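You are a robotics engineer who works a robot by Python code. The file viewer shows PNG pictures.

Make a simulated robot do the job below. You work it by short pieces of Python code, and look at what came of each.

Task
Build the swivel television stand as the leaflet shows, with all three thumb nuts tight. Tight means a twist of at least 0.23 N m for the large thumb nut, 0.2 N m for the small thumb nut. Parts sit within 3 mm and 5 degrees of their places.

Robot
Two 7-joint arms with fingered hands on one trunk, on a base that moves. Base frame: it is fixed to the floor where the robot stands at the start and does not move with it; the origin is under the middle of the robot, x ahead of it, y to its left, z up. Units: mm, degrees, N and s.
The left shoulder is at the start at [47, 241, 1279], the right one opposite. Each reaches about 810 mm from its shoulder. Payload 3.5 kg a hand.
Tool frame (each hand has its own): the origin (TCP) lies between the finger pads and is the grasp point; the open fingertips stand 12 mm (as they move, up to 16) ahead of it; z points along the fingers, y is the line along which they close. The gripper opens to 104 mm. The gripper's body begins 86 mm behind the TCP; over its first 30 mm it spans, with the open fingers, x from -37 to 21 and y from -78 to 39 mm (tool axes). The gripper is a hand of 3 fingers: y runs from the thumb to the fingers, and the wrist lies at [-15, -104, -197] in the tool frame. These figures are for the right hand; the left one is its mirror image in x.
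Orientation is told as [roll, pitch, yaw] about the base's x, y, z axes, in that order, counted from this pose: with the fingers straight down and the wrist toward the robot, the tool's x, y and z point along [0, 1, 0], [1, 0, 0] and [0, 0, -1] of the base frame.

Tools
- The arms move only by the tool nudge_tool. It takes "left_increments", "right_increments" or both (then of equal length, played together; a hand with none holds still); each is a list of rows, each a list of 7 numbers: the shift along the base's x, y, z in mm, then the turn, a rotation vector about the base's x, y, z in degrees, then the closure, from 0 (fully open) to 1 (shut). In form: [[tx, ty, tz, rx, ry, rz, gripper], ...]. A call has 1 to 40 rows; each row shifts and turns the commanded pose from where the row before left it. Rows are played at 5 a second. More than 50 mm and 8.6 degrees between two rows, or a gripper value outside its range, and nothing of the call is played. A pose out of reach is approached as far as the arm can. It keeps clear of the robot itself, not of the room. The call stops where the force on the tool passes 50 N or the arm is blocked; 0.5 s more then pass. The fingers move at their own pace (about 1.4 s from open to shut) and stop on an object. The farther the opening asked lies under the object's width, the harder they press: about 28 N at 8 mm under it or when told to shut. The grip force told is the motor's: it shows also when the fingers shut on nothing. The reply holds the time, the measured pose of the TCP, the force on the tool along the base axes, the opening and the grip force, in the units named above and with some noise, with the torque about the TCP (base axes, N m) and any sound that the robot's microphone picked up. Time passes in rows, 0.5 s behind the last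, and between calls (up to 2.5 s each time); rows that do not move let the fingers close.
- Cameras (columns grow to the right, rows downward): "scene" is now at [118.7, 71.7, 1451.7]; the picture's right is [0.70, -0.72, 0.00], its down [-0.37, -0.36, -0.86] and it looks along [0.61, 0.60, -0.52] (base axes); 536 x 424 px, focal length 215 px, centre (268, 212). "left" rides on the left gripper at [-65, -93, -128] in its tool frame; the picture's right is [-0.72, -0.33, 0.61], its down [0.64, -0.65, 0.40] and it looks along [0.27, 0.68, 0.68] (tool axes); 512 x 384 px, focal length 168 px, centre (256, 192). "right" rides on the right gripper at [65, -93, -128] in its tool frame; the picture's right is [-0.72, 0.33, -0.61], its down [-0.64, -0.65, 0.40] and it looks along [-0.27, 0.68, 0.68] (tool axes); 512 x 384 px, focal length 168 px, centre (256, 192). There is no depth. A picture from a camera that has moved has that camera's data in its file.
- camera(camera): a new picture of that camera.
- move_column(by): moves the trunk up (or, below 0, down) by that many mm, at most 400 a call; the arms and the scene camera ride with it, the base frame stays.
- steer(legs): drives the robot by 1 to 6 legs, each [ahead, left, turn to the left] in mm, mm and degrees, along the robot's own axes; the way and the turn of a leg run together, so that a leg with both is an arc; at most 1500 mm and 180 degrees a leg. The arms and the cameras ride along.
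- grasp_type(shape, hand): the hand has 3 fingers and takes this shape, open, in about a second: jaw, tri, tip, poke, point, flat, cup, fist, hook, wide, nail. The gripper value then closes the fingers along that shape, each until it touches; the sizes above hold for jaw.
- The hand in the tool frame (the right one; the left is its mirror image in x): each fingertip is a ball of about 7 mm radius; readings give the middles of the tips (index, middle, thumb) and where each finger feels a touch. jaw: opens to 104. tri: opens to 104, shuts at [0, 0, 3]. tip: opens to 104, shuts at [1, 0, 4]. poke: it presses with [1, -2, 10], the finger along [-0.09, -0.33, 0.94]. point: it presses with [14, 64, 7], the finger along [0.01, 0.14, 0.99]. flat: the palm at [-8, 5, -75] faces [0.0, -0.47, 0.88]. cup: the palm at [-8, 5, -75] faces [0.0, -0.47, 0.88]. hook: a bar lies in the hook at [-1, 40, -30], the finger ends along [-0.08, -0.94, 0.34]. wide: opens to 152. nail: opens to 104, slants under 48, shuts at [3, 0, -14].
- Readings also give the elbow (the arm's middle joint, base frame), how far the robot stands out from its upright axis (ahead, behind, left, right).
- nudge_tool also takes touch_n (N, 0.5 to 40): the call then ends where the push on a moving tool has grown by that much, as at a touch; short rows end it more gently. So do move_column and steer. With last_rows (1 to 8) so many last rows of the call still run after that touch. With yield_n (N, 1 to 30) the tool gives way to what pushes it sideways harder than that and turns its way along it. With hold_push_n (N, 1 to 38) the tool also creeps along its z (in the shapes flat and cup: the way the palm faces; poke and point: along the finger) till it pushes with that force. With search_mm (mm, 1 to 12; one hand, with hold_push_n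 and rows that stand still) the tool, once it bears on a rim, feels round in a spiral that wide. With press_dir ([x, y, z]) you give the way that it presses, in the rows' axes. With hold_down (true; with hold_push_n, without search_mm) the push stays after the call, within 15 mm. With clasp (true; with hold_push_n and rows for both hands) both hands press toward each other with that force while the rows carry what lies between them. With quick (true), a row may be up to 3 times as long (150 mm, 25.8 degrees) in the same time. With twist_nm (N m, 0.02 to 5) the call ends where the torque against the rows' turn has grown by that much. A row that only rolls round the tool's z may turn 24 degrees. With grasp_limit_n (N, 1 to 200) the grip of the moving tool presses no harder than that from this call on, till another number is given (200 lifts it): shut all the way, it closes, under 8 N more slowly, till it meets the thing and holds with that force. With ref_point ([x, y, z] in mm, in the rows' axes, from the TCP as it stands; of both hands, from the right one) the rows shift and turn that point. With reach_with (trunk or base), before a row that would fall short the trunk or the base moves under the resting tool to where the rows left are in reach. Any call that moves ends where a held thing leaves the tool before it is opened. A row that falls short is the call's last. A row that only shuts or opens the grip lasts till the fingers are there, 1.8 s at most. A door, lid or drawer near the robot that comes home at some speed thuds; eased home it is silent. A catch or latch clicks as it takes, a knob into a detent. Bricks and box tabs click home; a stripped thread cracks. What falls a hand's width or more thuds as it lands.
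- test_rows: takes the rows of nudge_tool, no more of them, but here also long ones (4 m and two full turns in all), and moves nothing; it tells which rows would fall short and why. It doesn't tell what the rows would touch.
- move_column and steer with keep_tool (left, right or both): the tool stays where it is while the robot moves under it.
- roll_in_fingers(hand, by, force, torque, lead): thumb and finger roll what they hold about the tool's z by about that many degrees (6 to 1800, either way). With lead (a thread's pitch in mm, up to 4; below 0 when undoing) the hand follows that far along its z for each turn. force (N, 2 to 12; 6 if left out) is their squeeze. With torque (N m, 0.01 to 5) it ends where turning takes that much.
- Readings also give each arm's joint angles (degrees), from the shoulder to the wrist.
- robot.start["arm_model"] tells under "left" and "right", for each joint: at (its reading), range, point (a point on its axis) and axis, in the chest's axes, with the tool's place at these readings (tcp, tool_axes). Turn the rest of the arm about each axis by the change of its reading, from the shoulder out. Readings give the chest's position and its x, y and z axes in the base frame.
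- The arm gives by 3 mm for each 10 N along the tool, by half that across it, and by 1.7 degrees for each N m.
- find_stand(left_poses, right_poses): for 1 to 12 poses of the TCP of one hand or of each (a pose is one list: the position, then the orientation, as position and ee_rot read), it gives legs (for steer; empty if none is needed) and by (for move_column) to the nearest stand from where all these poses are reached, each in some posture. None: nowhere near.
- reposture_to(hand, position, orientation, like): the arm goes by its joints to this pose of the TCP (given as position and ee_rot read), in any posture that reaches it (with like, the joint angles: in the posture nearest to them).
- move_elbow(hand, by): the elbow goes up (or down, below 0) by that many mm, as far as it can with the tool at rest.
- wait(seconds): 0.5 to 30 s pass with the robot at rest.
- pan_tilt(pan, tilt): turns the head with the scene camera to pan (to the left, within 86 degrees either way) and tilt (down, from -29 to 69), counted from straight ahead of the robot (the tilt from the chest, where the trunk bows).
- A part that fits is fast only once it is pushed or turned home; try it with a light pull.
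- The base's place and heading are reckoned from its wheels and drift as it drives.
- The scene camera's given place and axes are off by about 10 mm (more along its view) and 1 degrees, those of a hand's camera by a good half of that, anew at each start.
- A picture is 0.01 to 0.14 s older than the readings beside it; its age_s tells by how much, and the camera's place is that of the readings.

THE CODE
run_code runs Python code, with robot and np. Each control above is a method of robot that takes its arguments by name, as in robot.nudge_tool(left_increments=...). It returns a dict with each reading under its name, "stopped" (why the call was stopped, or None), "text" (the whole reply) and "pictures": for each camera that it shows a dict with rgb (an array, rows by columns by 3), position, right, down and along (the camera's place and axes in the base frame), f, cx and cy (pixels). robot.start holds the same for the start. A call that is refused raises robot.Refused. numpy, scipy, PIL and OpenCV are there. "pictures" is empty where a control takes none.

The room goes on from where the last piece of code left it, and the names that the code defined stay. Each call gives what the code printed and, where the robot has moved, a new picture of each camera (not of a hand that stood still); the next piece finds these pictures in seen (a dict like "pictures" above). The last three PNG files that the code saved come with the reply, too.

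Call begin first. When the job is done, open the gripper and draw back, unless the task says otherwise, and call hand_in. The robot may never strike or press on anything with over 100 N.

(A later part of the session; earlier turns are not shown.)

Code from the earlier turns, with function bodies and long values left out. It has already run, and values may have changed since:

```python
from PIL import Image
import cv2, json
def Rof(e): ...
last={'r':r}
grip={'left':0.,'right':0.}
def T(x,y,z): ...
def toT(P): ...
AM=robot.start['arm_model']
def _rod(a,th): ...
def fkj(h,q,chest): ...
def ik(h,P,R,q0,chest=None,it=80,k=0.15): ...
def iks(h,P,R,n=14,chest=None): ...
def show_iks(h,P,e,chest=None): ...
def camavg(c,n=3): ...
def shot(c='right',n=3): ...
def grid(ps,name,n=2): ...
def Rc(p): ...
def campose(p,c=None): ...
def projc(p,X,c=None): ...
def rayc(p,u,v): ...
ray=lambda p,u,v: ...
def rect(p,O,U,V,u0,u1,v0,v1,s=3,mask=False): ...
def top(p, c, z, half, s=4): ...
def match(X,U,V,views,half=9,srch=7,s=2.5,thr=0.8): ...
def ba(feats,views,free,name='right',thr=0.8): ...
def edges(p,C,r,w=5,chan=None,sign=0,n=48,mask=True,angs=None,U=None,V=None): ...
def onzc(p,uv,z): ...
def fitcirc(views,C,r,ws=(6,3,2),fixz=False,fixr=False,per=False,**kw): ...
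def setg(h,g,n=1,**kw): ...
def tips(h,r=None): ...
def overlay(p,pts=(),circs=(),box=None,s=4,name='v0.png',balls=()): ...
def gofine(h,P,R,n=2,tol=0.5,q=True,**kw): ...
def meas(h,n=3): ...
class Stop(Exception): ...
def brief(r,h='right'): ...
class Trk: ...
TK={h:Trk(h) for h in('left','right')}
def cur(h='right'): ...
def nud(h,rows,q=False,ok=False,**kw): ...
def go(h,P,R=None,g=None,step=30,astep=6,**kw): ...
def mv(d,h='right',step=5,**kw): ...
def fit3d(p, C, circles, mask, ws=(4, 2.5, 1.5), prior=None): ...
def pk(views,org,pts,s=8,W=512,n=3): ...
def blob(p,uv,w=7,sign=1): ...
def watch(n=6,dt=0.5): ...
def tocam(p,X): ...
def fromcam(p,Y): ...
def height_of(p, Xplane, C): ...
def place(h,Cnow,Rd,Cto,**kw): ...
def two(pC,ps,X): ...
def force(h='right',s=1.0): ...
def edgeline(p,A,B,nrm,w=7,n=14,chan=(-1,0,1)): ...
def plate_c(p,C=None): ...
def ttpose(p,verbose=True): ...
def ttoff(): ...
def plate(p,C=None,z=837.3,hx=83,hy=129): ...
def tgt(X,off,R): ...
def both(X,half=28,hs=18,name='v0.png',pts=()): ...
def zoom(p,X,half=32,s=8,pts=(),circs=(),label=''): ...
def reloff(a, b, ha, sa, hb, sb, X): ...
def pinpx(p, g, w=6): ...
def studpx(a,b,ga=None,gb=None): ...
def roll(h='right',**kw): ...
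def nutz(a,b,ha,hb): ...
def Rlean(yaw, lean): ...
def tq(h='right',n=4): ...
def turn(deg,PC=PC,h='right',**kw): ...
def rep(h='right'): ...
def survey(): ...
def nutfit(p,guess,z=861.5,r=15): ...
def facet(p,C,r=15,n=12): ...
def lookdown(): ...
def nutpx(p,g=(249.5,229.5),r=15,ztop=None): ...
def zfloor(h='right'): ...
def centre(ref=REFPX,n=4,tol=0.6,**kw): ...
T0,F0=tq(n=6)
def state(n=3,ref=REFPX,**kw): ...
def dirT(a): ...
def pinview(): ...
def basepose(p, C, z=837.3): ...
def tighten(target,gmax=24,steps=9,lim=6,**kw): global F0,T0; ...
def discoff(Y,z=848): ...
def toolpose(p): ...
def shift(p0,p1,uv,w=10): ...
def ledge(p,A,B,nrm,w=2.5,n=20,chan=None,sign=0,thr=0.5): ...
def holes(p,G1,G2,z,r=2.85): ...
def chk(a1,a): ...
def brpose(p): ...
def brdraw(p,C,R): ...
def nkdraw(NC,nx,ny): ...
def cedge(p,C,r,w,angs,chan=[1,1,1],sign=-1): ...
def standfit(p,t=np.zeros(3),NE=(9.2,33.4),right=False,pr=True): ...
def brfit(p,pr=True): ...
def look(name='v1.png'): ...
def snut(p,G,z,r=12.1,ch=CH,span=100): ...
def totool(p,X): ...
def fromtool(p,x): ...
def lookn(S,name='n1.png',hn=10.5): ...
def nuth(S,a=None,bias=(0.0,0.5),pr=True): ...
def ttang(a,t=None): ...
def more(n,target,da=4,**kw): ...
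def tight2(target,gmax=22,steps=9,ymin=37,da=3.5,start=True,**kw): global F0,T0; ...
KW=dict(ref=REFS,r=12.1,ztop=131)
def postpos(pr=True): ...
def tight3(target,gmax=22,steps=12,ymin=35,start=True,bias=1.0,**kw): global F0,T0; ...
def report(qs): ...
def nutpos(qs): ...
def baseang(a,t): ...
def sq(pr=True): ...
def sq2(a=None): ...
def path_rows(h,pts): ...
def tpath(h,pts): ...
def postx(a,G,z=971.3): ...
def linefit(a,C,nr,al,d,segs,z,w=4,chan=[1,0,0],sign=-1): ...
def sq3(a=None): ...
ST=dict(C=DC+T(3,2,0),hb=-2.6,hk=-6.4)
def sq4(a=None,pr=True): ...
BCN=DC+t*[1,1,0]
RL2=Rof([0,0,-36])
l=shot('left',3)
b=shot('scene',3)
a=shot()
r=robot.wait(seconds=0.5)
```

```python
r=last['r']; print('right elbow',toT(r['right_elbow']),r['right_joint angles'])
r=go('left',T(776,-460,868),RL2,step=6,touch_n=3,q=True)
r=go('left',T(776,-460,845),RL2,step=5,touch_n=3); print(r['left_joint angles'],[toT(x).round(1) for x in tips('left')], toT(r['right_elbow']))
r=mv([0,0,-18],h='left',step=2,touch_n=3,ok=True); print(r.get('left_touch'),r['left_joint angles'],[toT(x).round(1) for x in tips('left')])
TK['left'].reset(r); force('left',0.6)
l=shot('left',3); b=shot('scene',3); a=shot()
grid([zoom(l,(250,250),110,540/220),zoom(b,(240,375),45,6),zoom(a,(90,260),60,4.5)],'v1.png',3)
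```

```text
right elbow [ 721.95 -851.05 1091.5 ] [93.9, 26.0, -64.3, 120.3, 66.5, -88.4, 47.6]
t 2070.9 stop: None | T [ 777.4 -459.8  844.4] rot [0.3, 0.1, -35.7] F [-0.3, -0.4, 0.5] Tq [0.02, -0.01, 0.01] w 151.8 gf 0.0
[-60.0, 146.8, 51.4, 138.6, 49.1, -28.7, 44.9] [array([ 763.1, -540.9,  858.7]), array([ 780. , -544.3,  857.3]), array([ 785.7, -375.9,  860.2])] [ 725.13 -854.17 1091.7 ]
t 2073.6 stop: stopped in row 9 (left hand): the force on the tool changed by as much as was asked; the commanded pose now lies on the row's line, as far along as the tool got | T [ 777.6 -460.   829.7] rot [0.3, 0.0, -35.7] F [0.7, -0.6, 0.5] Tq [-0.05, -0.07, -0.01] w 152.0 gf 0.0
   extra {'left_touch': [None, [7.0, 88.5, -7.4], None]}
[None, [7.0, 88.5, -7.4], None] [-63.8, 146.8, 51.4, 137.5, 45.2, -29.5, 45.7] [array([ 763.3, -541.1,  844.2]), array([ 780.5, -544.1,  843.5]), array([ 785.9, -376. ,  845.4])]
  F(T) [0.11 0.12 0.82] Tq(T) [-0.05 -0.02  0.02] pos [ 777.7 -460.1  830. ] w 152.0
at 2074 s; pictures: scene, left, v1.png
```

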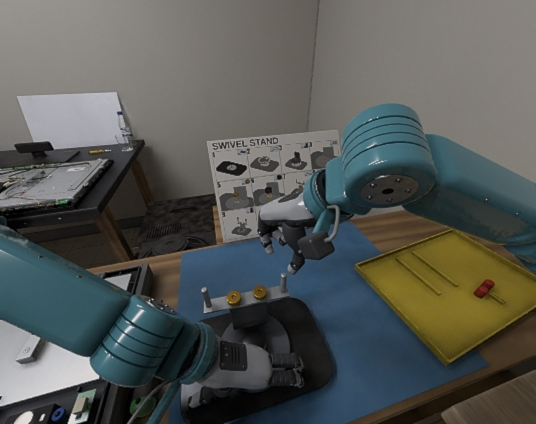

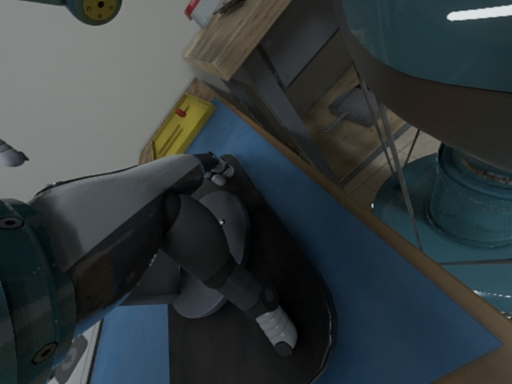

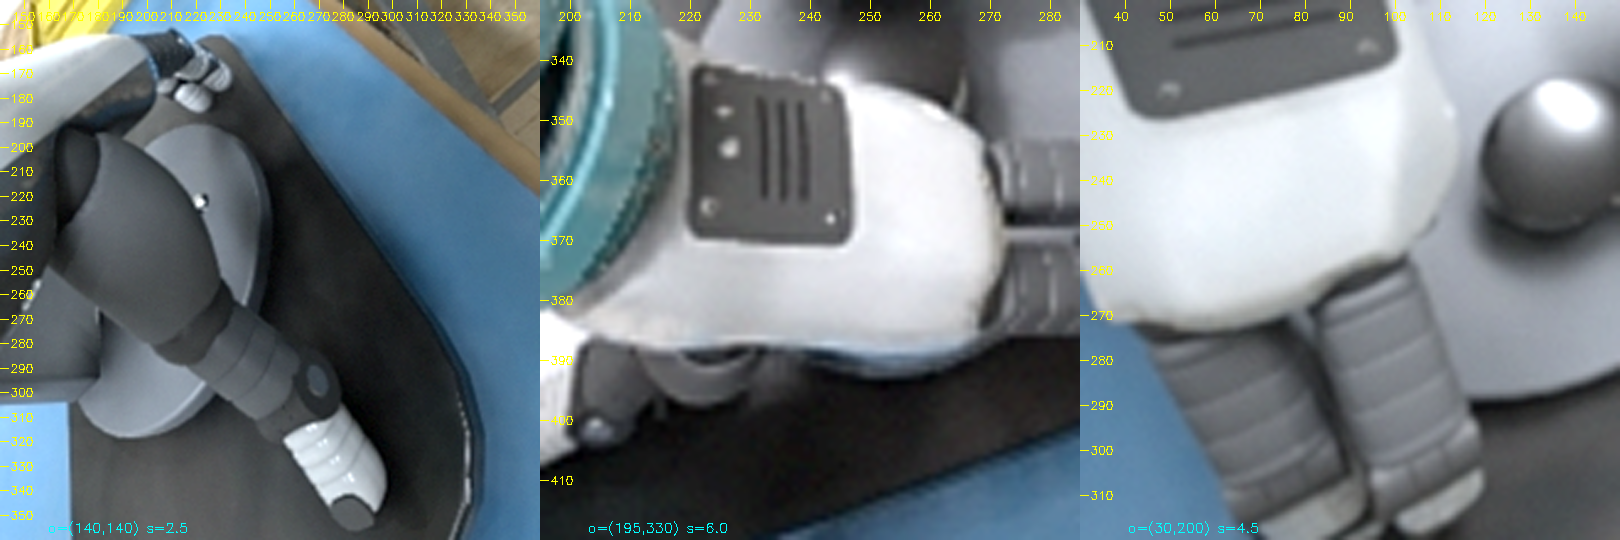

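```python
DC=BCN.copy(); DC[2]=848; TH=-2.2; nx,ny=dirT(TH),dirT(TH+90); NC=DC+45.8*nx+[0,0,76]
PR=NC-64.7*dirT(86.4)+[0,0,47.3]; print(toT(PR))
R=Rof([0,0,92]); P=tgt(PR,[0.0,-4,0],R); P[2]=1003
go('right',P,R,step=10,astep=4,touch_n=4,q=True)
P[2]=987; go('right',P,R,step=5,touch_n=3,q=True); force(s=0.5)
a=shot(); X=postx(a,PR); x=totool(a,X); print(x,toT(X))
U=cur()[1][:,1]*[1,1,0]; W=cur()[1][:,0]*[1,1,0]
a0=a
assert np.abs(x[:2]-[0,-4]).max()<5
mv(W*(x[0]-0.8)+U*(x[1]+8)+[0,0,-(x[2]+7)],step=4,touch_n=3,q=True); force(s=0.5)
a=shot(); X=postx(a,X); x=totool(a,X); print(x)
r=nud('left',[[0,0,0,0,0,0,0.0]]*12,hold_push_n=28,hold_down=True); print(r.get('left_touch'),r['left_fingertips'],r['left_joint angles'])
force('left'); force()
a=shot(); l=shot('left',4)
grid([zoom(a0,(240,229),45,6),zoom(a,(240,229),45,6,circs=[(X,5),(X-[0,0,44],5)]),zoom(l,(230,260),90,3)],'n1.png',3)
Image.fromarray(cv2.resize(a['rgb'],None,fx=2,fy=2,interpolation=cv2.INTER_CUBIC)).save('v0.png')
```

```text
[ 877.12 -551.25  971.3 ]
  F(T) [-0.04 -0.38  0.26] Tq(T) [0.01 0.01 0.  ] pos [ 879.2 -549.5  986.4] w 40.5
[-0.15 -2.25 15.62] [ 877.25 -552.59  971.3 ]
  F(T) [-0.04  0.19  0.02] Tq(T) [0.02 0.01 0.01] pos [ 884.6 -546.   963.8] w 40.5
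[-0.16 -8.14 -6.54]
t 2081.8 stop: None | T [ 776.7 -462.3  826.7] rot [0.5, -1.1, -35.9] F [-1.3, 1.3, 26.5] Tq [-0.01, -0.17, 0.21] w 152.0 gf 0.0
   extra {'left_mean force': [-2.17, 1.74, 24.25], 'left_still pressing with': 28, 'left_touch': [None, [8.0, 89.2, -8.6], [0.2, -85.1, -11.4]]}
[None, [8.0, 89.2, -8.6], [0.2, -85.1, -11.4]] [[-6.6, 82.4, -15.0], [10.8, 84.7, -14.2], [-0.9, -83.7, -15.5]] [-65.4, 145.9, 51.8, 137.5, 42.9, -29.5, 46.0]
  F(T) [-0.11  1.08 26.85] Tq(T) [-0.29 -0.12  0.23] pos [ 776.7 -462.4  826.8] w 152.0
  F(T) [ 0.1   0.15 -0.03] Tq(T) [-0.02  0.03  0.03] pos [ 883.  -546.3  964.5] w 40.5
at 2084 s; pictures: scene, right, n1.png, v0.png
```

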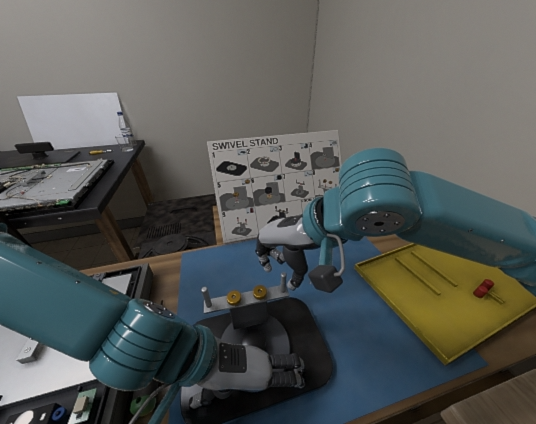

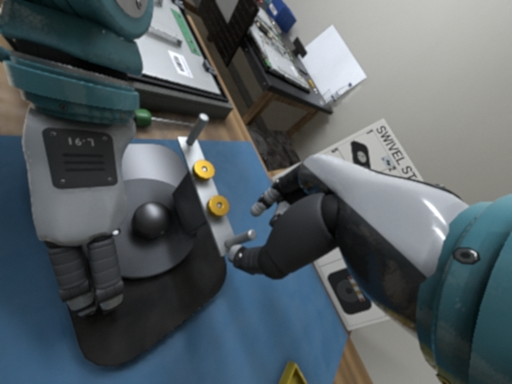

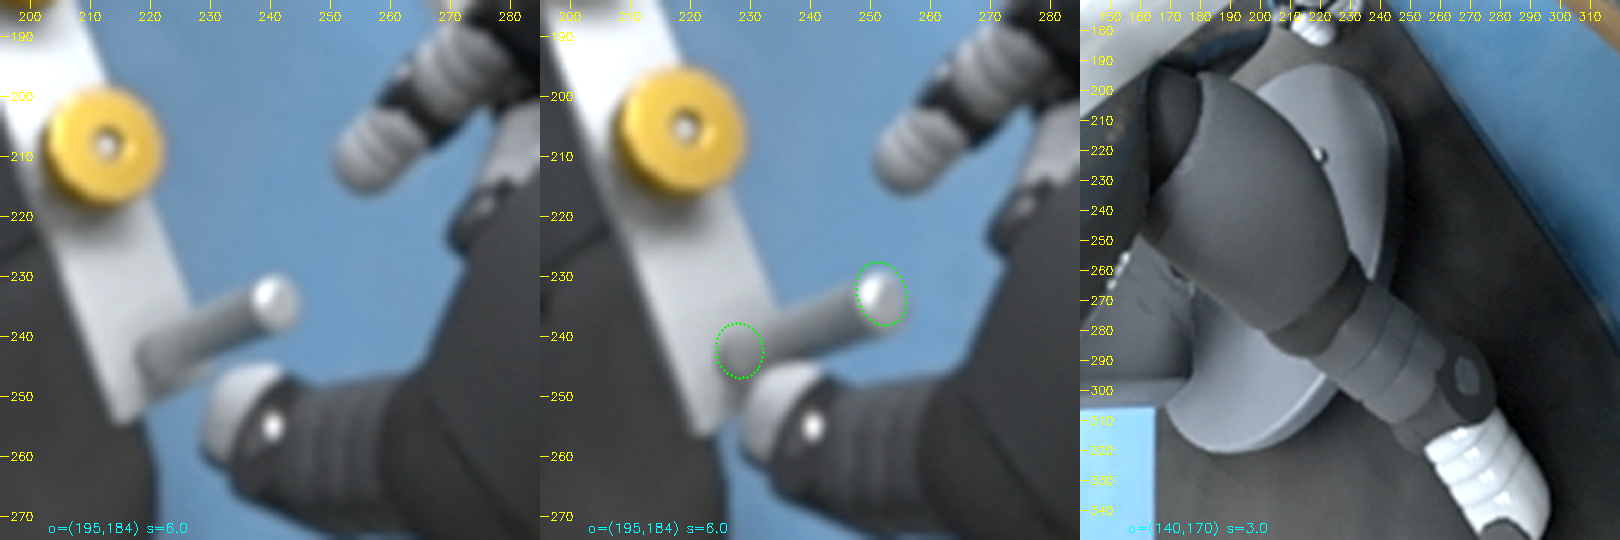

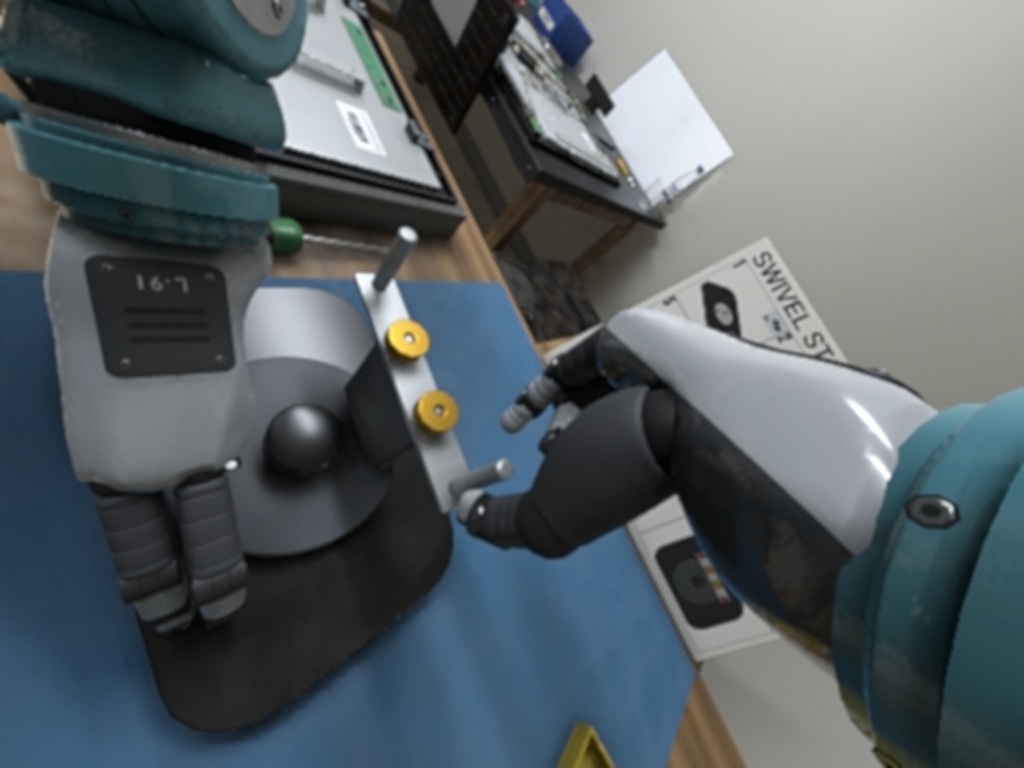

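```python
def sq5(a=None,pr=True):
    a=a or shot(n=5)
    for it,w in enumerate((6,3,3)):
        C=ST['C']; bx,by=dirT(ST['hb']),dirT(ST['hb']+90); px_,py_=dirT(ST['hk']),dirT(ST['hk']+90)
        h2,d2=linefit(a,C,-by,bx,130,[(-48,45)],837.3,w=w,chan=[-0.3,0,1],sign=1)
        h3,d3=linefit(a,C+45.8*bx,-px_,py_,13,[(-72,-38),(-8,8),(38,52)],928.3,w=max(w,4))
        ST['C']=C-bx*(d3-13)-by*(d2-130); ST['hb']+=h2; ST['hk']+=h3
    rel=ST['hk']-ST['hb']
    if pr: print('   base %.2f'%ST['hb'],toT(ST['C'])[:2].round(1),'bracket %.2f rel %.2f'%(ST['hk'],rel))
    return a,rel
r0=np.mean([sq5()[1] for i in range(3)]); hb0=ST['hb']; hk0=ST['hk']; L0=l
a=shot(); X=postx(a,X); x=totool(a,X); print(x)
mv(W*(x[0]-0.5)+U*(x[1]+15),step=2,touch_n=2,q=True); F=force(s=0.6)
for i in range(22):
    mv(U*(1.2 if np.hypot(*F[:2])<12 else 0.7),q=True); F=force(s=0.6); a,rl=sq5(); Ft=cur()[1].T@F; print('      ',Ft.round(1),last['r'].get('right_touch',[0,0,0])[2],last['r']['left_force'])
    if np.hypot(*F[:2])>22.5 or ST['hk']>hk0+1.3 or abs(Ft[0])>5.5: break
l=shot('left',4)
grid([zoom(a,(240,229),45,6),zoom(L0,(200,260),60,4.5),zoom(l,(200,260),60,4.5)],'n1.png',3)
```

```text
base -0.80 [ 835.3 -490.6] bracket -3.78 rel -2.98
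   base -0.56 [ 835.3 -490.6] bracket -3.76 rel -3.20
   base -0.98 [ 835.3 -490.6] bracket -3.77 rel -2.79
[-0.42 -7.66 -6.25]
  F(T) [-0.66 -0.74 -0.39] Tq(T) [0.   0.   0.01] pos [ 891.8 -544.1  965.2] w 40.7
  F(T) [-1.51 -1.53  0.03] Tq(T) [ 0.01 -0.01 -0.03] pos [ 891.7 -543.6  964. ] w 41.5
   base -1.50 [ 836.6 -490. ] bracket -3.65 rel -2.15
       [-0.5 -2.1 -0. ] [0.8, -21.8, 2.9] [-1.1, -0.9, 26.4]
  F(T) [-3.06 -2.69  0.2 ] Tq(T) [-0.01  0.    0.04] pos [ 892.8 -542.4  964. ] w 39.9
   base -1.59 [ 835.1 -491.2] bracket -3.69 rel -2.10
       [-0.6 -4.  -0.2] [1.4, -22.8, 3.6] [-0.8, -1.5, 27.2]
  F(T) [-5.14 -3.87  0.66] Tq(T) [-0.02 -0.    0.  ] pos [ 893.5 -542.1  963.4] w 41.4
   base -1.64 [ 835.3 -490.6] bracket -3.56 rel -1.92
       [-0.5 -6.4 -0.7] [2.0, -24.4, 3.5] [-1.2, -0.6, 26.9]
  F(T) [-6.66 -5.22  0.02] Tq(T) [0.   0.04 0.02] pos [ 894.3 -541.3  964.8] w 40.5
   base -1.18 [ 835.3 -490.8] bracket -3.58 rel -2.40
       [-0.9 -8.4 -0. ] [1.3, -24.4, 3.1] [-1.1, 0.2, 27.1]
  F(T) [-8.42 -6.55  1.07] Tq(T) [-0.02  0.06  0.04] pos [ 894.7 -541.1  964.5] w 40.5
   base -1.38 [ 837.2 -491.3] bracket -3.47 rel -2.09
       [ -1.1 -10.6  -1.1] [0.8, -24.1, 3.2] [-1.6, 0.0, 26.7]
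  F(T) [-11.37  -8.16   1.99] Tq(T) [-0.06  0.1   0.03] pos [ 895.6 -541.9  963.2] w 40.2
   base -1.53 [ 835.6 -490.5] bracket -3.45 rel -1.92
       [ -0.9 -14.   -2. ] [0.8, -23.8, 2.7] [-1.7, 1.7, 26.4]
  F(T) [-13.55  -9.6    0.78] Tq(T) [-0.05  0.04  0.05] pos [ 895.9 -541.9  963.4] w 40.0
   base -1.68 [ 835.6 -490.4] bracket -3.40 rel -1.72
       [ -0.9 -16.6  -0.8] [0.2, -24.7, 3.5] [-1.7, 0.6, 27.2]
  F(T) [-14.36 -10.96   2.36] Tq(T) [-0.04  0.08  0.07] pos [ 894.5 -542.3  962.8] w 39.4
   base -1.11 [ 835.7 -489.3] bracket -3.44 rel -2.33
       [ -1.7 -18.   -2.3] [0.4, -23.9, 3.3] [-2.1, 1.1, 26.6]
  F(T) [-15.7  -11.61   1.39] Tq(T) [-0.05  0.07  0.  ] pos [ 894.4 -541.9  963. ] w 39.4
   base -2.05 [ 835.6 -489.5] bracket -3.40 rel -1.36
       [ -1.5 -19.5  -1.3] [0.7, -24.1, 3.1] [-2.4, 2.2, 27.0]
  F(T) [-15.27 -11.62   1.64] Tq(T) [-0.07  0.12  0.05] pos [ 895.9 -543.6  962.7] w 38.3
   base -1.78 [ 836.6 -490.4] bracket -3.44 rel -1.65
       [ -1.8 -19.1  -1.6] [1.6, -23.7, 2.7] [-1.7, 1.9, 27.0]
  F(T) [-16.53 -11.87   1.16] Tq(T) [-0.07  0.1   0.08] pos [ 896.3 -543.7  962.7] w 38.7
   base -1.43 [ 836.7 -490.3] bracket -3.43 rel -2.00
       [ -1.3 -20.3  -1.1] [1.4, -24.9, 2.7] [-2.2, 2.0, 27.6]
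  F(T) [-17.85 -13.64   2.47] Tq(T) [-0.09  0.09  0.09] pos [ 896.  -541.1  964.8] w 39.2
   base -1.84 [ 835.5 -489.8] bracket -3.23 rel -1.40
       [ -2.1 -22.4  -2.4] [0.9, -25.2, 2.9] [-2.4, 2.7, 27.8]
  F(T) [-10.49 -10.01   0.99] Tq(T) [-0.05  0.02 -0.01] pos [ 904.9 -535.8  964.3] w 32.9
   base -0.83 [ 837.5 -489.8] bracket -3.59 rel -2.76
       [ -2.9 -14.2  -0.9] 0 [1.9, -1.5, 28.5]
  tracker off by [-1.35 12.72  4.5 ]
  F(T) [19.97 14.38  9.47] Tq(T) [-0.26  0.39 -0.06] pos [ 910.8 -530.9  971.3] w 53.2
   base -1.98 [ 835.6 -490.5] bracket -4.99 rel -3.01
       [ 1.6 24.5 -9.5] [0.1, -37.4, -4.4] [3.1, -4.3, 28.1]
at 2104 s; pictures: scene, right, n1.png
```

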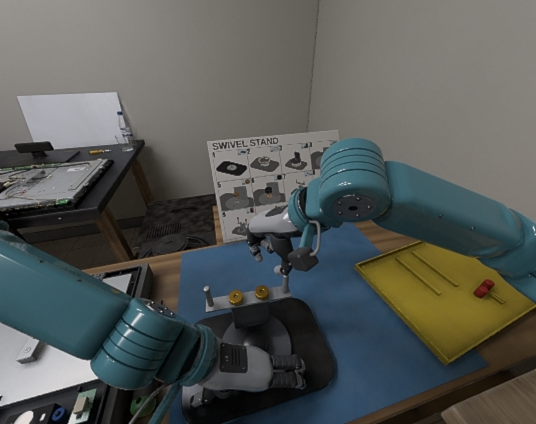

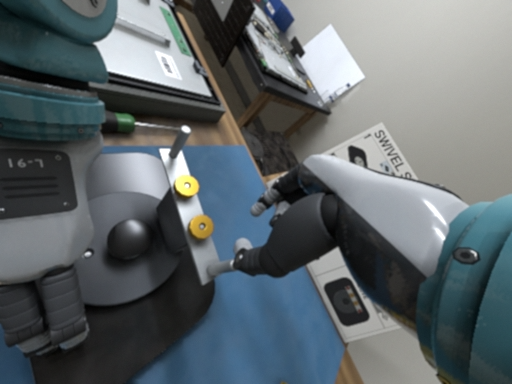

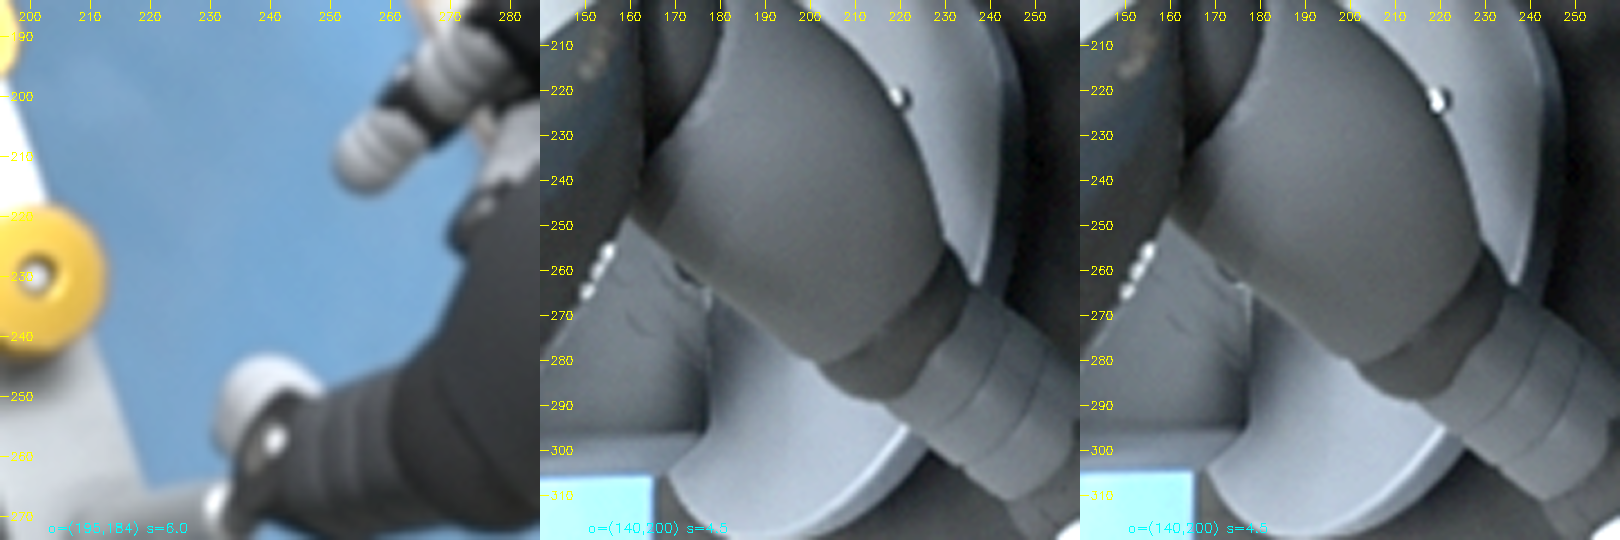

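```python
TK['right'].reset(last['r'])
r=mv(U*14+[0,0,8],step=3,ok=True); force(s=0.5)
TK['right'].reset(last['r'])
r=mv([0,0,35],step=6,touch_n=5,ok=True); force(s=0.5)
r=robot.wait(seconds=0.5); last['r']=r; TK['left'].reset(r); TK['right'].reset(r)
r=mv([0,0,15],h='left',step=3,ok=True); r=robot.wait(seconds=0.5); last['r']=r; TK['left'].reset(r); brief(r,'left')
```

```text
tracker off by [ 1.2  -9.49 -7.1 ]
t 2107.7 stop: None | T [ 915.  -529.3  972.2] rot [-0.1, 0.0, 91.9] F [-0.1, -0.1, 0.7] Tq [0.0, -0.05, -0.02] w 45.8 gf 0.0
  F(T) [-0.07  0.13  0.06] Tq(T) [ 0.03 -0.02  0.01] pos [ 915.2 -529.2  972.1] w 41.0
t 2110.2 stop: None | T [ 916.2 -529.8 1007.4] rot [-0.1, -0.1, 91.9] F [-0.8, -0.1, -0.2] Tq [-0.01, 0.01, 0.03] w 40.1 gf 0.0
  F(T) [-0.05 -0.04 -0.26] Tq(T) [ 0.01 -0.06  0.03] pos [ 916.  -529.8 1007.1] w 40.1
  tracker off by [ -1.    0.7 -10.9]
t 2112.6 stop: None | T [ 776.1 -461.5  830.8] rot [0.1, -0.8, -36.1] F [0.3, 0.5, 5.7] Tq [-0.13, -0.25, -0.04] w 150.8 gf 0.1
   extra {'left_touch': [None, [8.7, 81.4, -3.9], [-2.1, -79.9, -4.5]]}
t 2113.1 stop: None | T [ 776.6 -462.   829.9] rot [0.1, -0.6, -35.9] F [-0.9, 0.3, 2.0] Tq [-0.09, -0.13, 0.05] w 150.8 gf 0.0
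   extra {'left_mean force': [-0.43, 0.63, 3.74], 'left_touch': [None, [8.7, 84.1, -5.7], None]}
at 2113 s; pictures: scene, right, left
```

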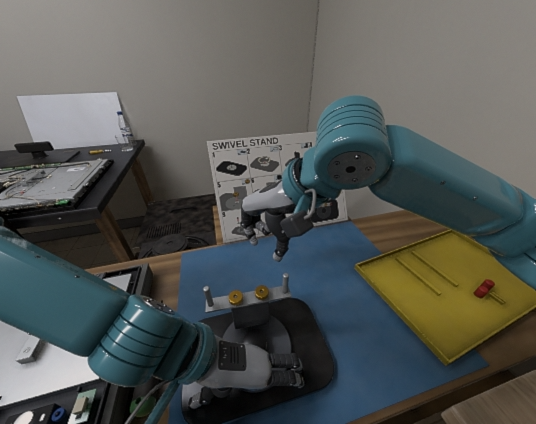

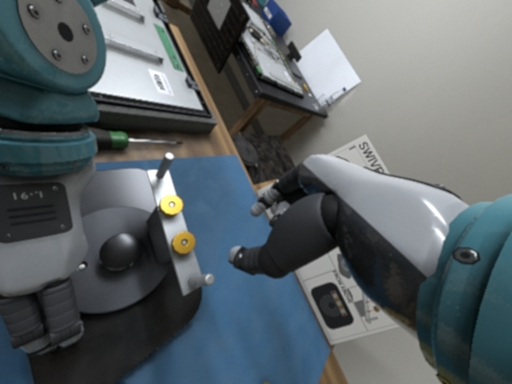

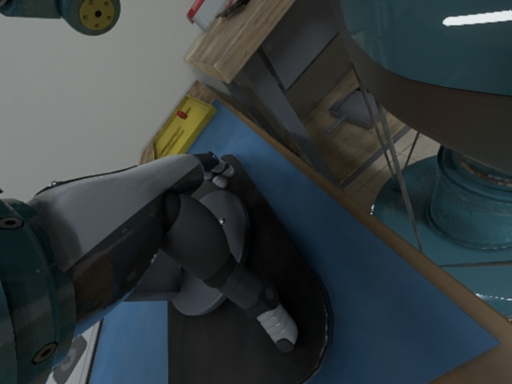

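```python
r=mv([0,0,25],h='left',step=4,ok=True); TK['left'].reset(r)
print(tpath('left',[(T(778,-440,890),RL2),(T(830,-370,930),RL2),(T(930,-300,1000),RL2)]))
r=go('left',T(778,-440,890),RL2,step=8,touch_n=5,ok=True); TK['left'].reset(r)
r=robot.move_column(by=35,touch_n=5); last['r']=r; print(r['stopped'],toT(np.array(r['chest position'])),toT(r['left_position']),toT(r['right_position']))
r=robot.wait(seconds=0.5); last['r']=r; TK['left'].reset(r); TK['right'].reset(r)
r=robot.grasp_type(shape='jaw',hand='left'); last['r']=r; grip['left']=0; setg('left',0.8,3)
print(tpath('left',[(T(815,-385,930),RL2),(T(830,-370,980),RL2),(T(930,-300,1040),RL2)]))
```

```text
t 2114.9 stop: None | T [ 777.4 -460.5  855.8] rot [-0.1, -0.1, -36.0] F [-0.7, -0.1, 0.5] Tq [0.03, 0.01, 0.0] w 151.8 gf 0.0
(8, 'every row is in reach')
t 2116.9 stop: None | T [ 777.1 -439.1  889.2] rot [-0.1, -0.1, -36.0] F [-1.1, 1.0, -0.5] Tq [0.03, -0.02, -0.02] w 151.8 gf 0.1
None [ 510.29 -431.46 1159.9 ] [ 777.87 -440.71  922.5 ] [ 917.36 -529.91 1041.3 ]
g 0.8 w 21.6 gf 0.1 [[-6.1, 16.8, 3.6], [10.5, 17.9, 4.3], [0.0, -16.9, 2.4]] F [-0.3, 0.2, -0.1]
(8, 'every row is in reach')
at 2123 s; pictures: scene, right, left
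```

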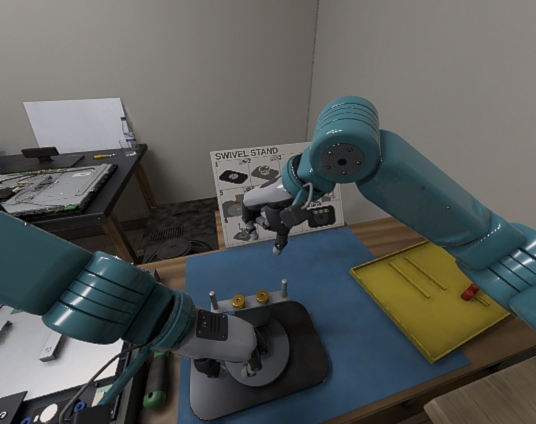

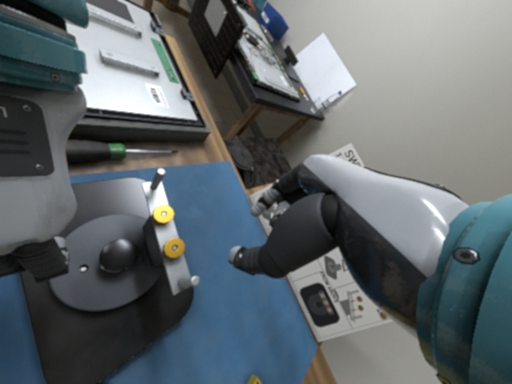

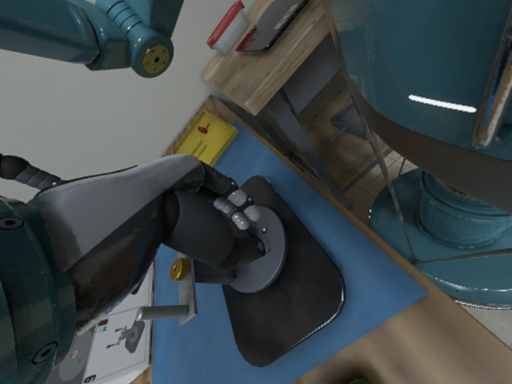

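```python
r=go('left',T(805,-385,935),RL2,step=10,touch_n=5)
r=go('left',T(830,-360,985),RL2,step=12,touch_n=5)
r=go('left',T(930,-280,1045),RL2,step=20,touch_n=8); print(toT(r['left_elbow']),toT(r['right_elbow']))
go('right',T(910,-515,1005),Rof([0,0,58]),step=15,astep=5,q=True); q1=shot(n=5)
go('right',T(940,-535,1000),Rof([0,0,58]),step=15,q=True); q2=shot(n=5); print(toT(last['r']['right_elbow']))
t=np.mean([standfit(q,standfit(q,pr=False)) for q in (q1,q2)],0); t[2]=0; DC=DC+t
TH=-3.3; nx,ny=dirT(TH),dirT(TH+90); NC=DC+45.8*nx+[0,0,76]
SL,SR=nutpos((q1,q2))
report((q1,q2))
BH=-2
for q in (q1,q2): print(baseang(q,standfit(q,pr=False)))
grid([top(q2,toT(NC)[:2],928.3,85,4.2),top(q1,toT(DC)[:2],848,85,4.2)],'brk.png')
```

```text
t 2126.4 stop: None | T [ 805.8 -384.5  935. ] rot [-0.1, -0.1, -36.0] F [-0.3, -0.2, 1.0] Tq [0.01, 0.0, 0.02] w 20.6 gf 0.0
t 2129.2 stop: None | T [ 829.7 -357.7  986.6] rot [0.3, -0.1, -36.1] F [-0.4, -0.6, 0.9] Tq [-0.01, -0.02, 0.02] w 20.6 gf 0.0
t 2135.2 stop: None | T [ 930.6 -279.6 1044.4] rot [0.3, 0.0, -36.1] F [-0.7, 0.3, -1.4] Tq [0.03, 0.03, -0.03] w 20.6 gf 0.1
[ 765.52   29.28 1248.4 ] [ 727.29 -808.7  1090.3 ]
[ 739.02 -797.42 1116.8 ]
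stand shift [-0.96 -2.12 -0.99] front 10.60 left 32.50 65 17 10
stand shift [ 0.16 -1.81 -1.82] front 10.49 left 32.57 37 17 10
stand shift [-0.56 -0.16 -0.99] front 10.51 left 33.07 65 15 10
circle [ 798.05 -485.72  847.01] r 5.45 n 46 views 1 mad 0.23
turntable by hole -2.09 (r 36.4) by bracket edge -4.68 stand [-0.6 -0.2 -1. ]
base [ 845.15 -487.47] heading(T) -1.42 81
  nut-model [-0.27  0.06] (0.065, 10.1)
  nut-model [-0.33  0.19] (0.039, -12.6)
  nuts dir -3.6372463625703233 45.96362233826878
stand shift [ 0.57  0.16 -1.84] front 10.05 left 33.33 37 16 10
circle [ 799.27 -485.11  846.16] r 5.42 n 45 views 1 mad 0.16
turntable by hole -2.54 (r 36.4) by bracket edge -4.68 stand [ 0.6  0.2 -1.8]
base [ 835.43 -486.84] heading(T) -1.37 59
  nut-model [ 0.28 -0.06] (0.07, 11.2)
  nut-model [ 0.33 -0.19] (0.07, -13.1)
  nuts dir -3.512182369299211 46.22332853056534
[(-0.65, 84.5, 11), (-1.04, 128.9, 33), (-3.21, 78.4, 14)]
[(-0.05, 128.7, 12), (-3.48, 82.4, 40)]
at 2139 s; pictures: scene, right, left, brk.png
```

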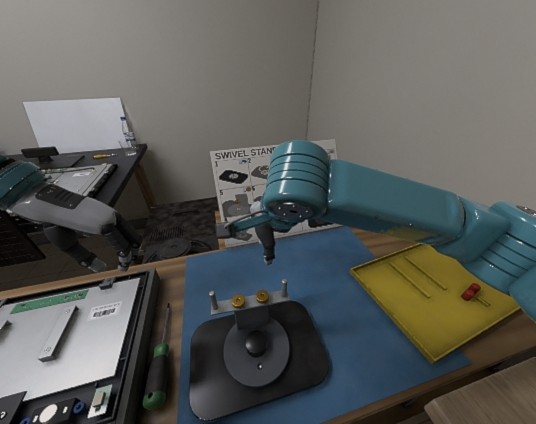

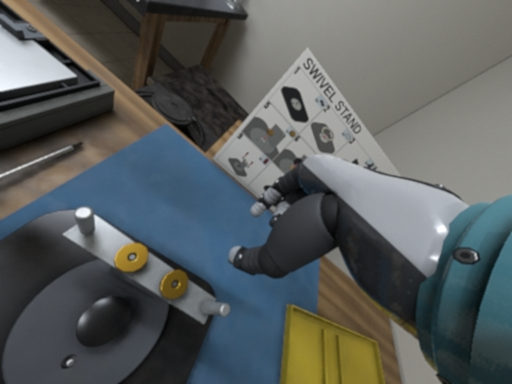

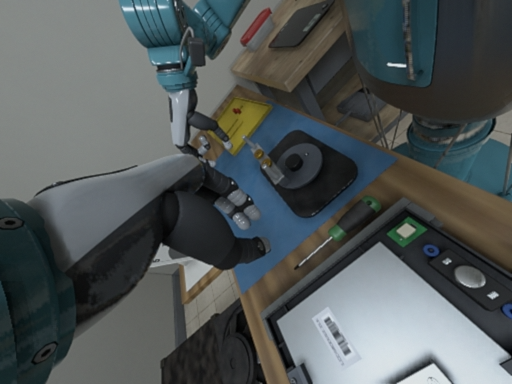

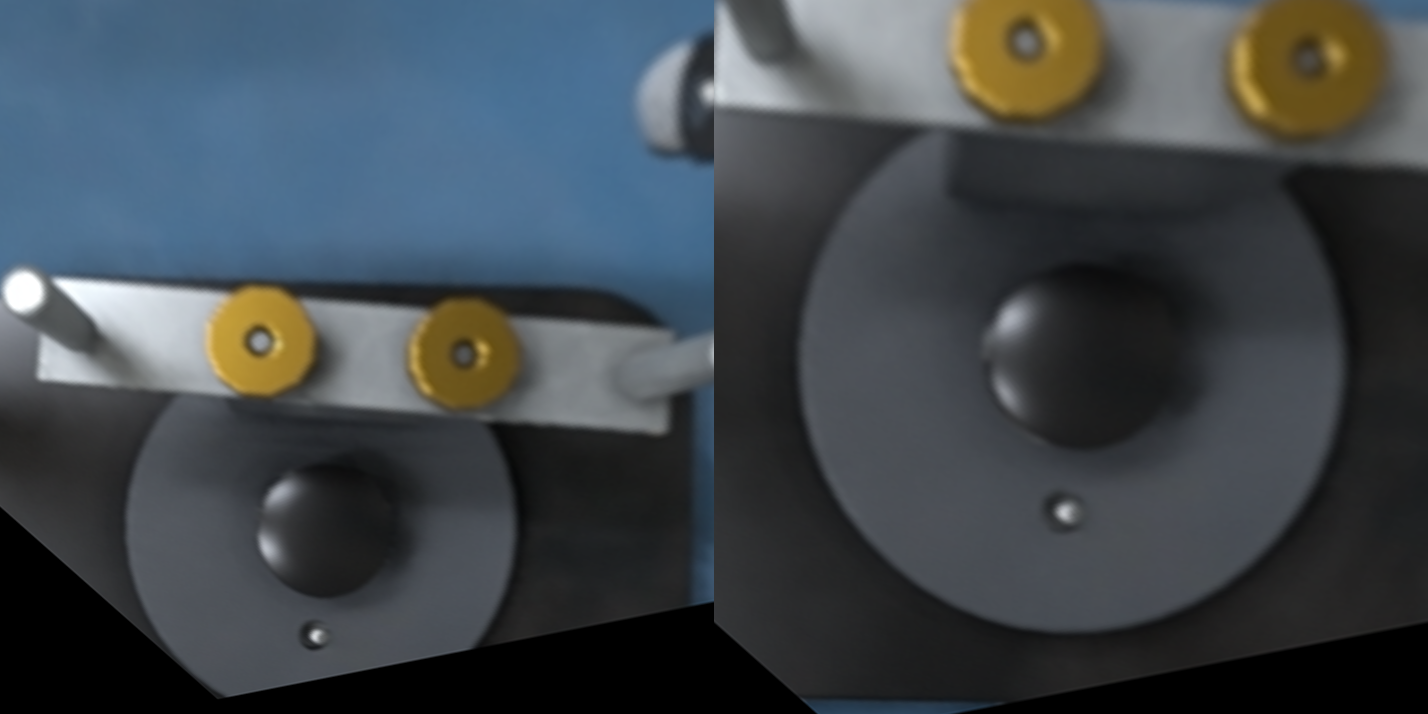

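```python
def tonut(S,yaw,dz=0.2):
    P,R=cur()
    if P[2]<975: go('right',np.r_[P[:2],985],R,step=8,touch_n=3,q=True)
    R=Rof([0,0,yaw]); P=tgt(S,[0.0,-0.7,0],R); P[2]=988
    go('right',P,R,step=15,astep=5,q=True); setg('right',0.64,2,grasp_limit_n=8)
    P[2]=953; go('right',P,R,step=6,touch_n=3,q=True)
    a=shot(); t=standfit(a,pr=False); x=totool(a,S+t+[0,0,2.3]); print(x)
    mv(cur()[1]@np.array([x[0],x[1]+0.7,0])*[1,1,0]+[0,0,-(x[2]+dz)],step=2.5,touch_n=3,q=True); force(s=0.5)
    p=centre(n=6,**KW); return nuth(S,bias=(0,0))
a,C=tonut(SR,58)
r=roll(by=-40,force=12)
force(s=0.5); a2,C=nuth(SR,bias=(0,0))
grid([top(q,toT(C)[:2],C[2],20,12) for q in (a,a2)],'n1.png')
```

```text
g 0.64 w 37.1 gf 0.1 [[-0.7, 25.5, 5.0], [-8.3, -4.0, -48.2], [0.5, -25.7, 2.9]] F [0.3, 0.8, -0.9]
[ 1.17 -2.05 14.78]
  F(T) [-0.25 -0.26  0.11] Tq(T) [-0.01 -0.01  0.01] pos [ 878.5 -511.8  938.6] w 37.4
   px [249.92 229.21] off [ 0.8  -0.98] facet 0.03 12.2
   px [250.88 229.54] off [-0.2  -0.52] facet 0.02 -13.9
nut top z 941.25 resid [-0.19 -0.24] tool [-0.7 -0.4  0.3] px [250.9 229.5]
t 2152.6 stop: it turns too hard, or the strokes slip, at about 0.17 N m | T [ 878.7 -509.2  938. ] rot [-0.1, 0.1, 58.0] F [-0.1, -0.8, -0.1] Tq [-0.02, 0.02, -0.01] w 30.5 gf 0.0
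   extra {'right_mean force': [-0.14, -0.21, 0.26], 'fingers rolled': -23.0, 'strokes': 2}
fingers rolled: -23.0
strokes: 2
stopped: it turns too hard, or the strokes slip, at about 0.17 N m
[[3.4, 21.9, 2.9], [-7.6, -3.9, -51.8], [-2.3, -21.1, 3.6]]
  F(T) [-0.12  0.54 -0.09] Tq(T) [ 0.03 -0.03  0.02] pos [ 878.7 -509.2  938. ] w 26.4
nut top z 941.37 resid [-0.1  -0.13] tool [-1.  -0.  -0.5] px [251.6 229.2]
at 2153 s; pictures: scene, right, n1.png
```

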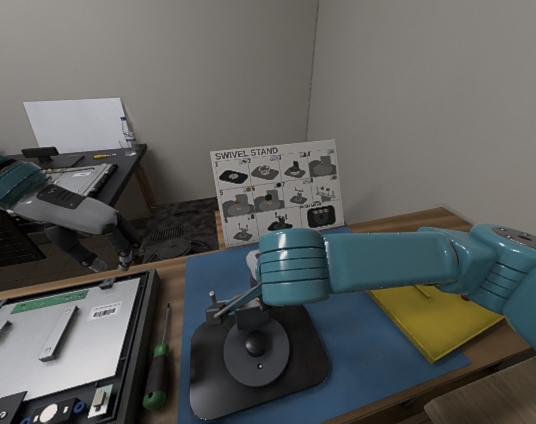

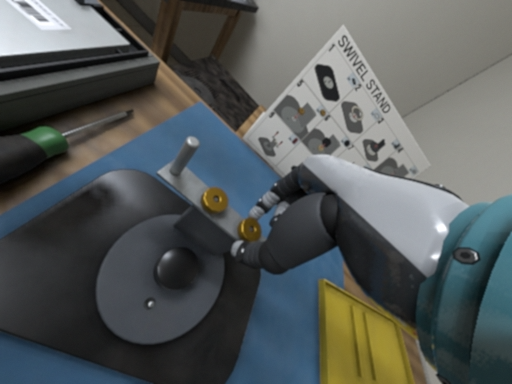

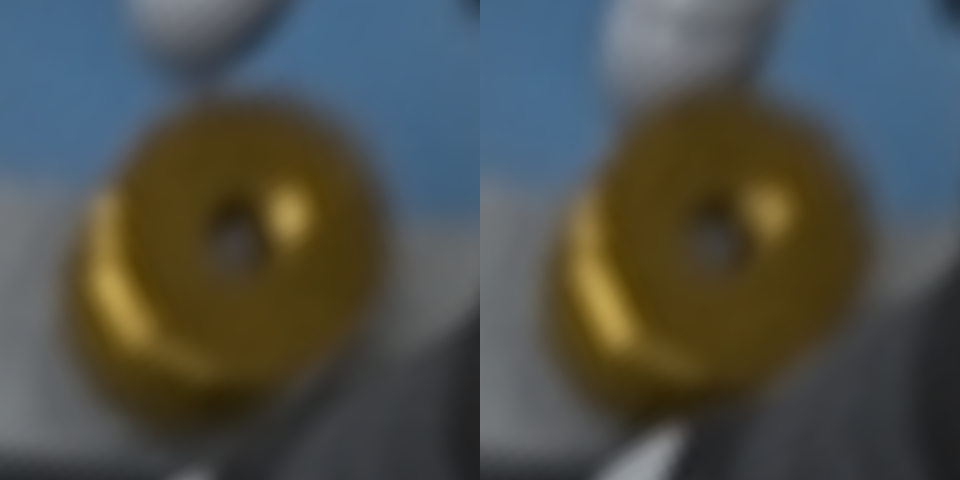

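```python
a=shot(n=3); s=shot('scene',n=1)
Image.fromarray(a['rgb']).resize((1024,768),Image.LANCZOS).save('r_now.png')
```

```text
at 2153 s; pictures: r_now.png
```

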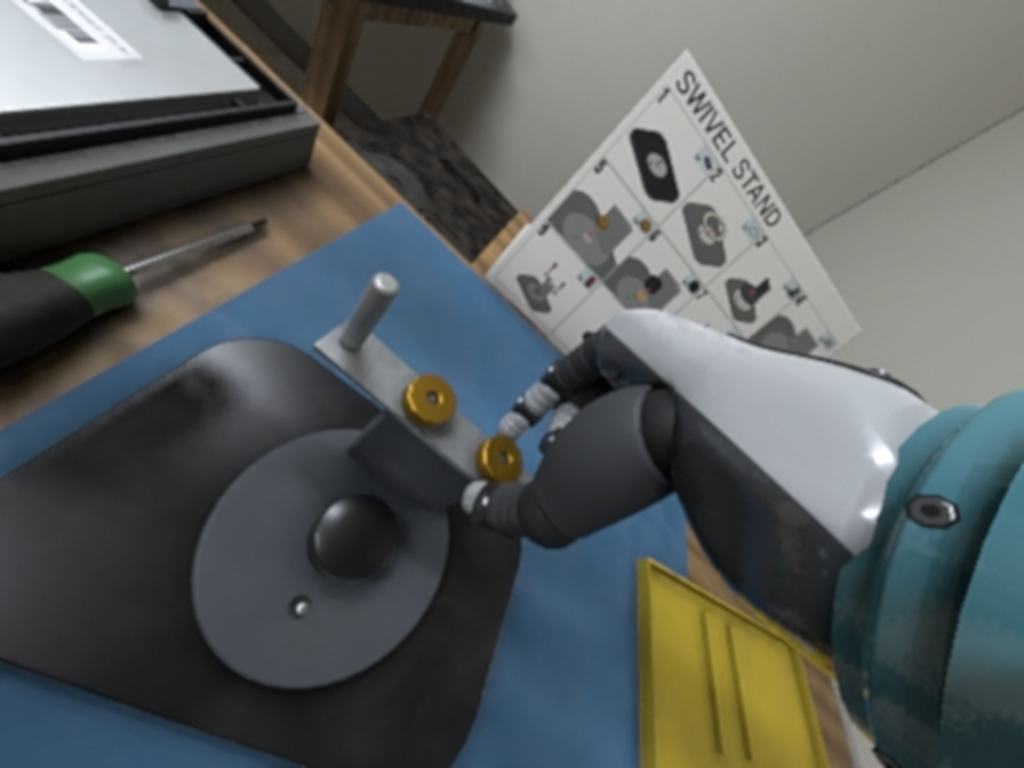

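```python
def loosen3(gmax=17,steps=12,ymax=82,start=True,bias=-0.8,**kw):
    global T0,F0
    IM=[]
    if start:
        T0,F0=tq(n=8); print('free',T0.round(3),F0)
        r=setg('right',0.92,4,grasp_limit_n=8); print(r.get('right_touch'))
        t,Ft,d,p=state(**kw); IM=[p]
        r=setg('right',0.92,4,grasp_limit_n=gmax)
    t,Ft,d,p=state(**kw); IM.append(p)
    for i in range(steps):
        at=abs(t)
        da=3.0 if at<0.12 else (2.0 if at<0.19 else 1.3)
        if abs(Ft[0]-bias)>3: da=0.4
        if np.abs(d).max()>3 or np.linalg.norm(Ft)>6.5 or last['r']['right_ee_rot'][2]+da>ymax: break
        R=cur()[1]; c=R@np.array([np.clip(0.1*(Ft[0]-bias),-0.45,0.45),np.clip(0.1*Ft[1],-0.4,0.4),0])
        nud('right',[[c[0]/2,c[1]/2,0,0,0,da/2,0.92]]*2,q=True)
        t,Ft,d,p=state(5,**kw); IM.append(p); print('     ',last['r'].get('right_touch'),'facet %.2f %.1f'%nutpx(p,r=KW['r'],ztop=KW['ztop'])[1:])
    return IM,t
setg('right',0.64,2,grasp_limit_n=8)
force()
p=centre(n=6,**KW)
a,C=nuth(SR,bias=(0,0))
print(last['r']['right_ee_rot'],last['r']['right_position'])
```

```text
g 0.64 w 34.8 gf 0.1 [[-1.2, 25.9, 3.6], [-8.8, -3.9, -47.3], [-0.5, -26.7, 3.0]] F [0.6, 0.0, 0.5]
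  F(T) [0.04 0.05 0.03] Tq(T) [-0.02 -0.04  0.01] pos [ 878.7 -509.2  938. ] w 34.8
   px [251.75 229.28] off [-0.86  0.46] facet 0.03 -12.5
   px [250.69 229.22] off [ 0.1  -0.35] facet 0.03 -12.4
nut top z 941.17 resid [-0.19 -0.24] tool [-0.2 -0.6 -0.2] px [250.7 229.2]
[-0.1, 0.1, 58.0] [881.5, 505.0, 938.0]
at 2156 s; pictures: scene, right
```

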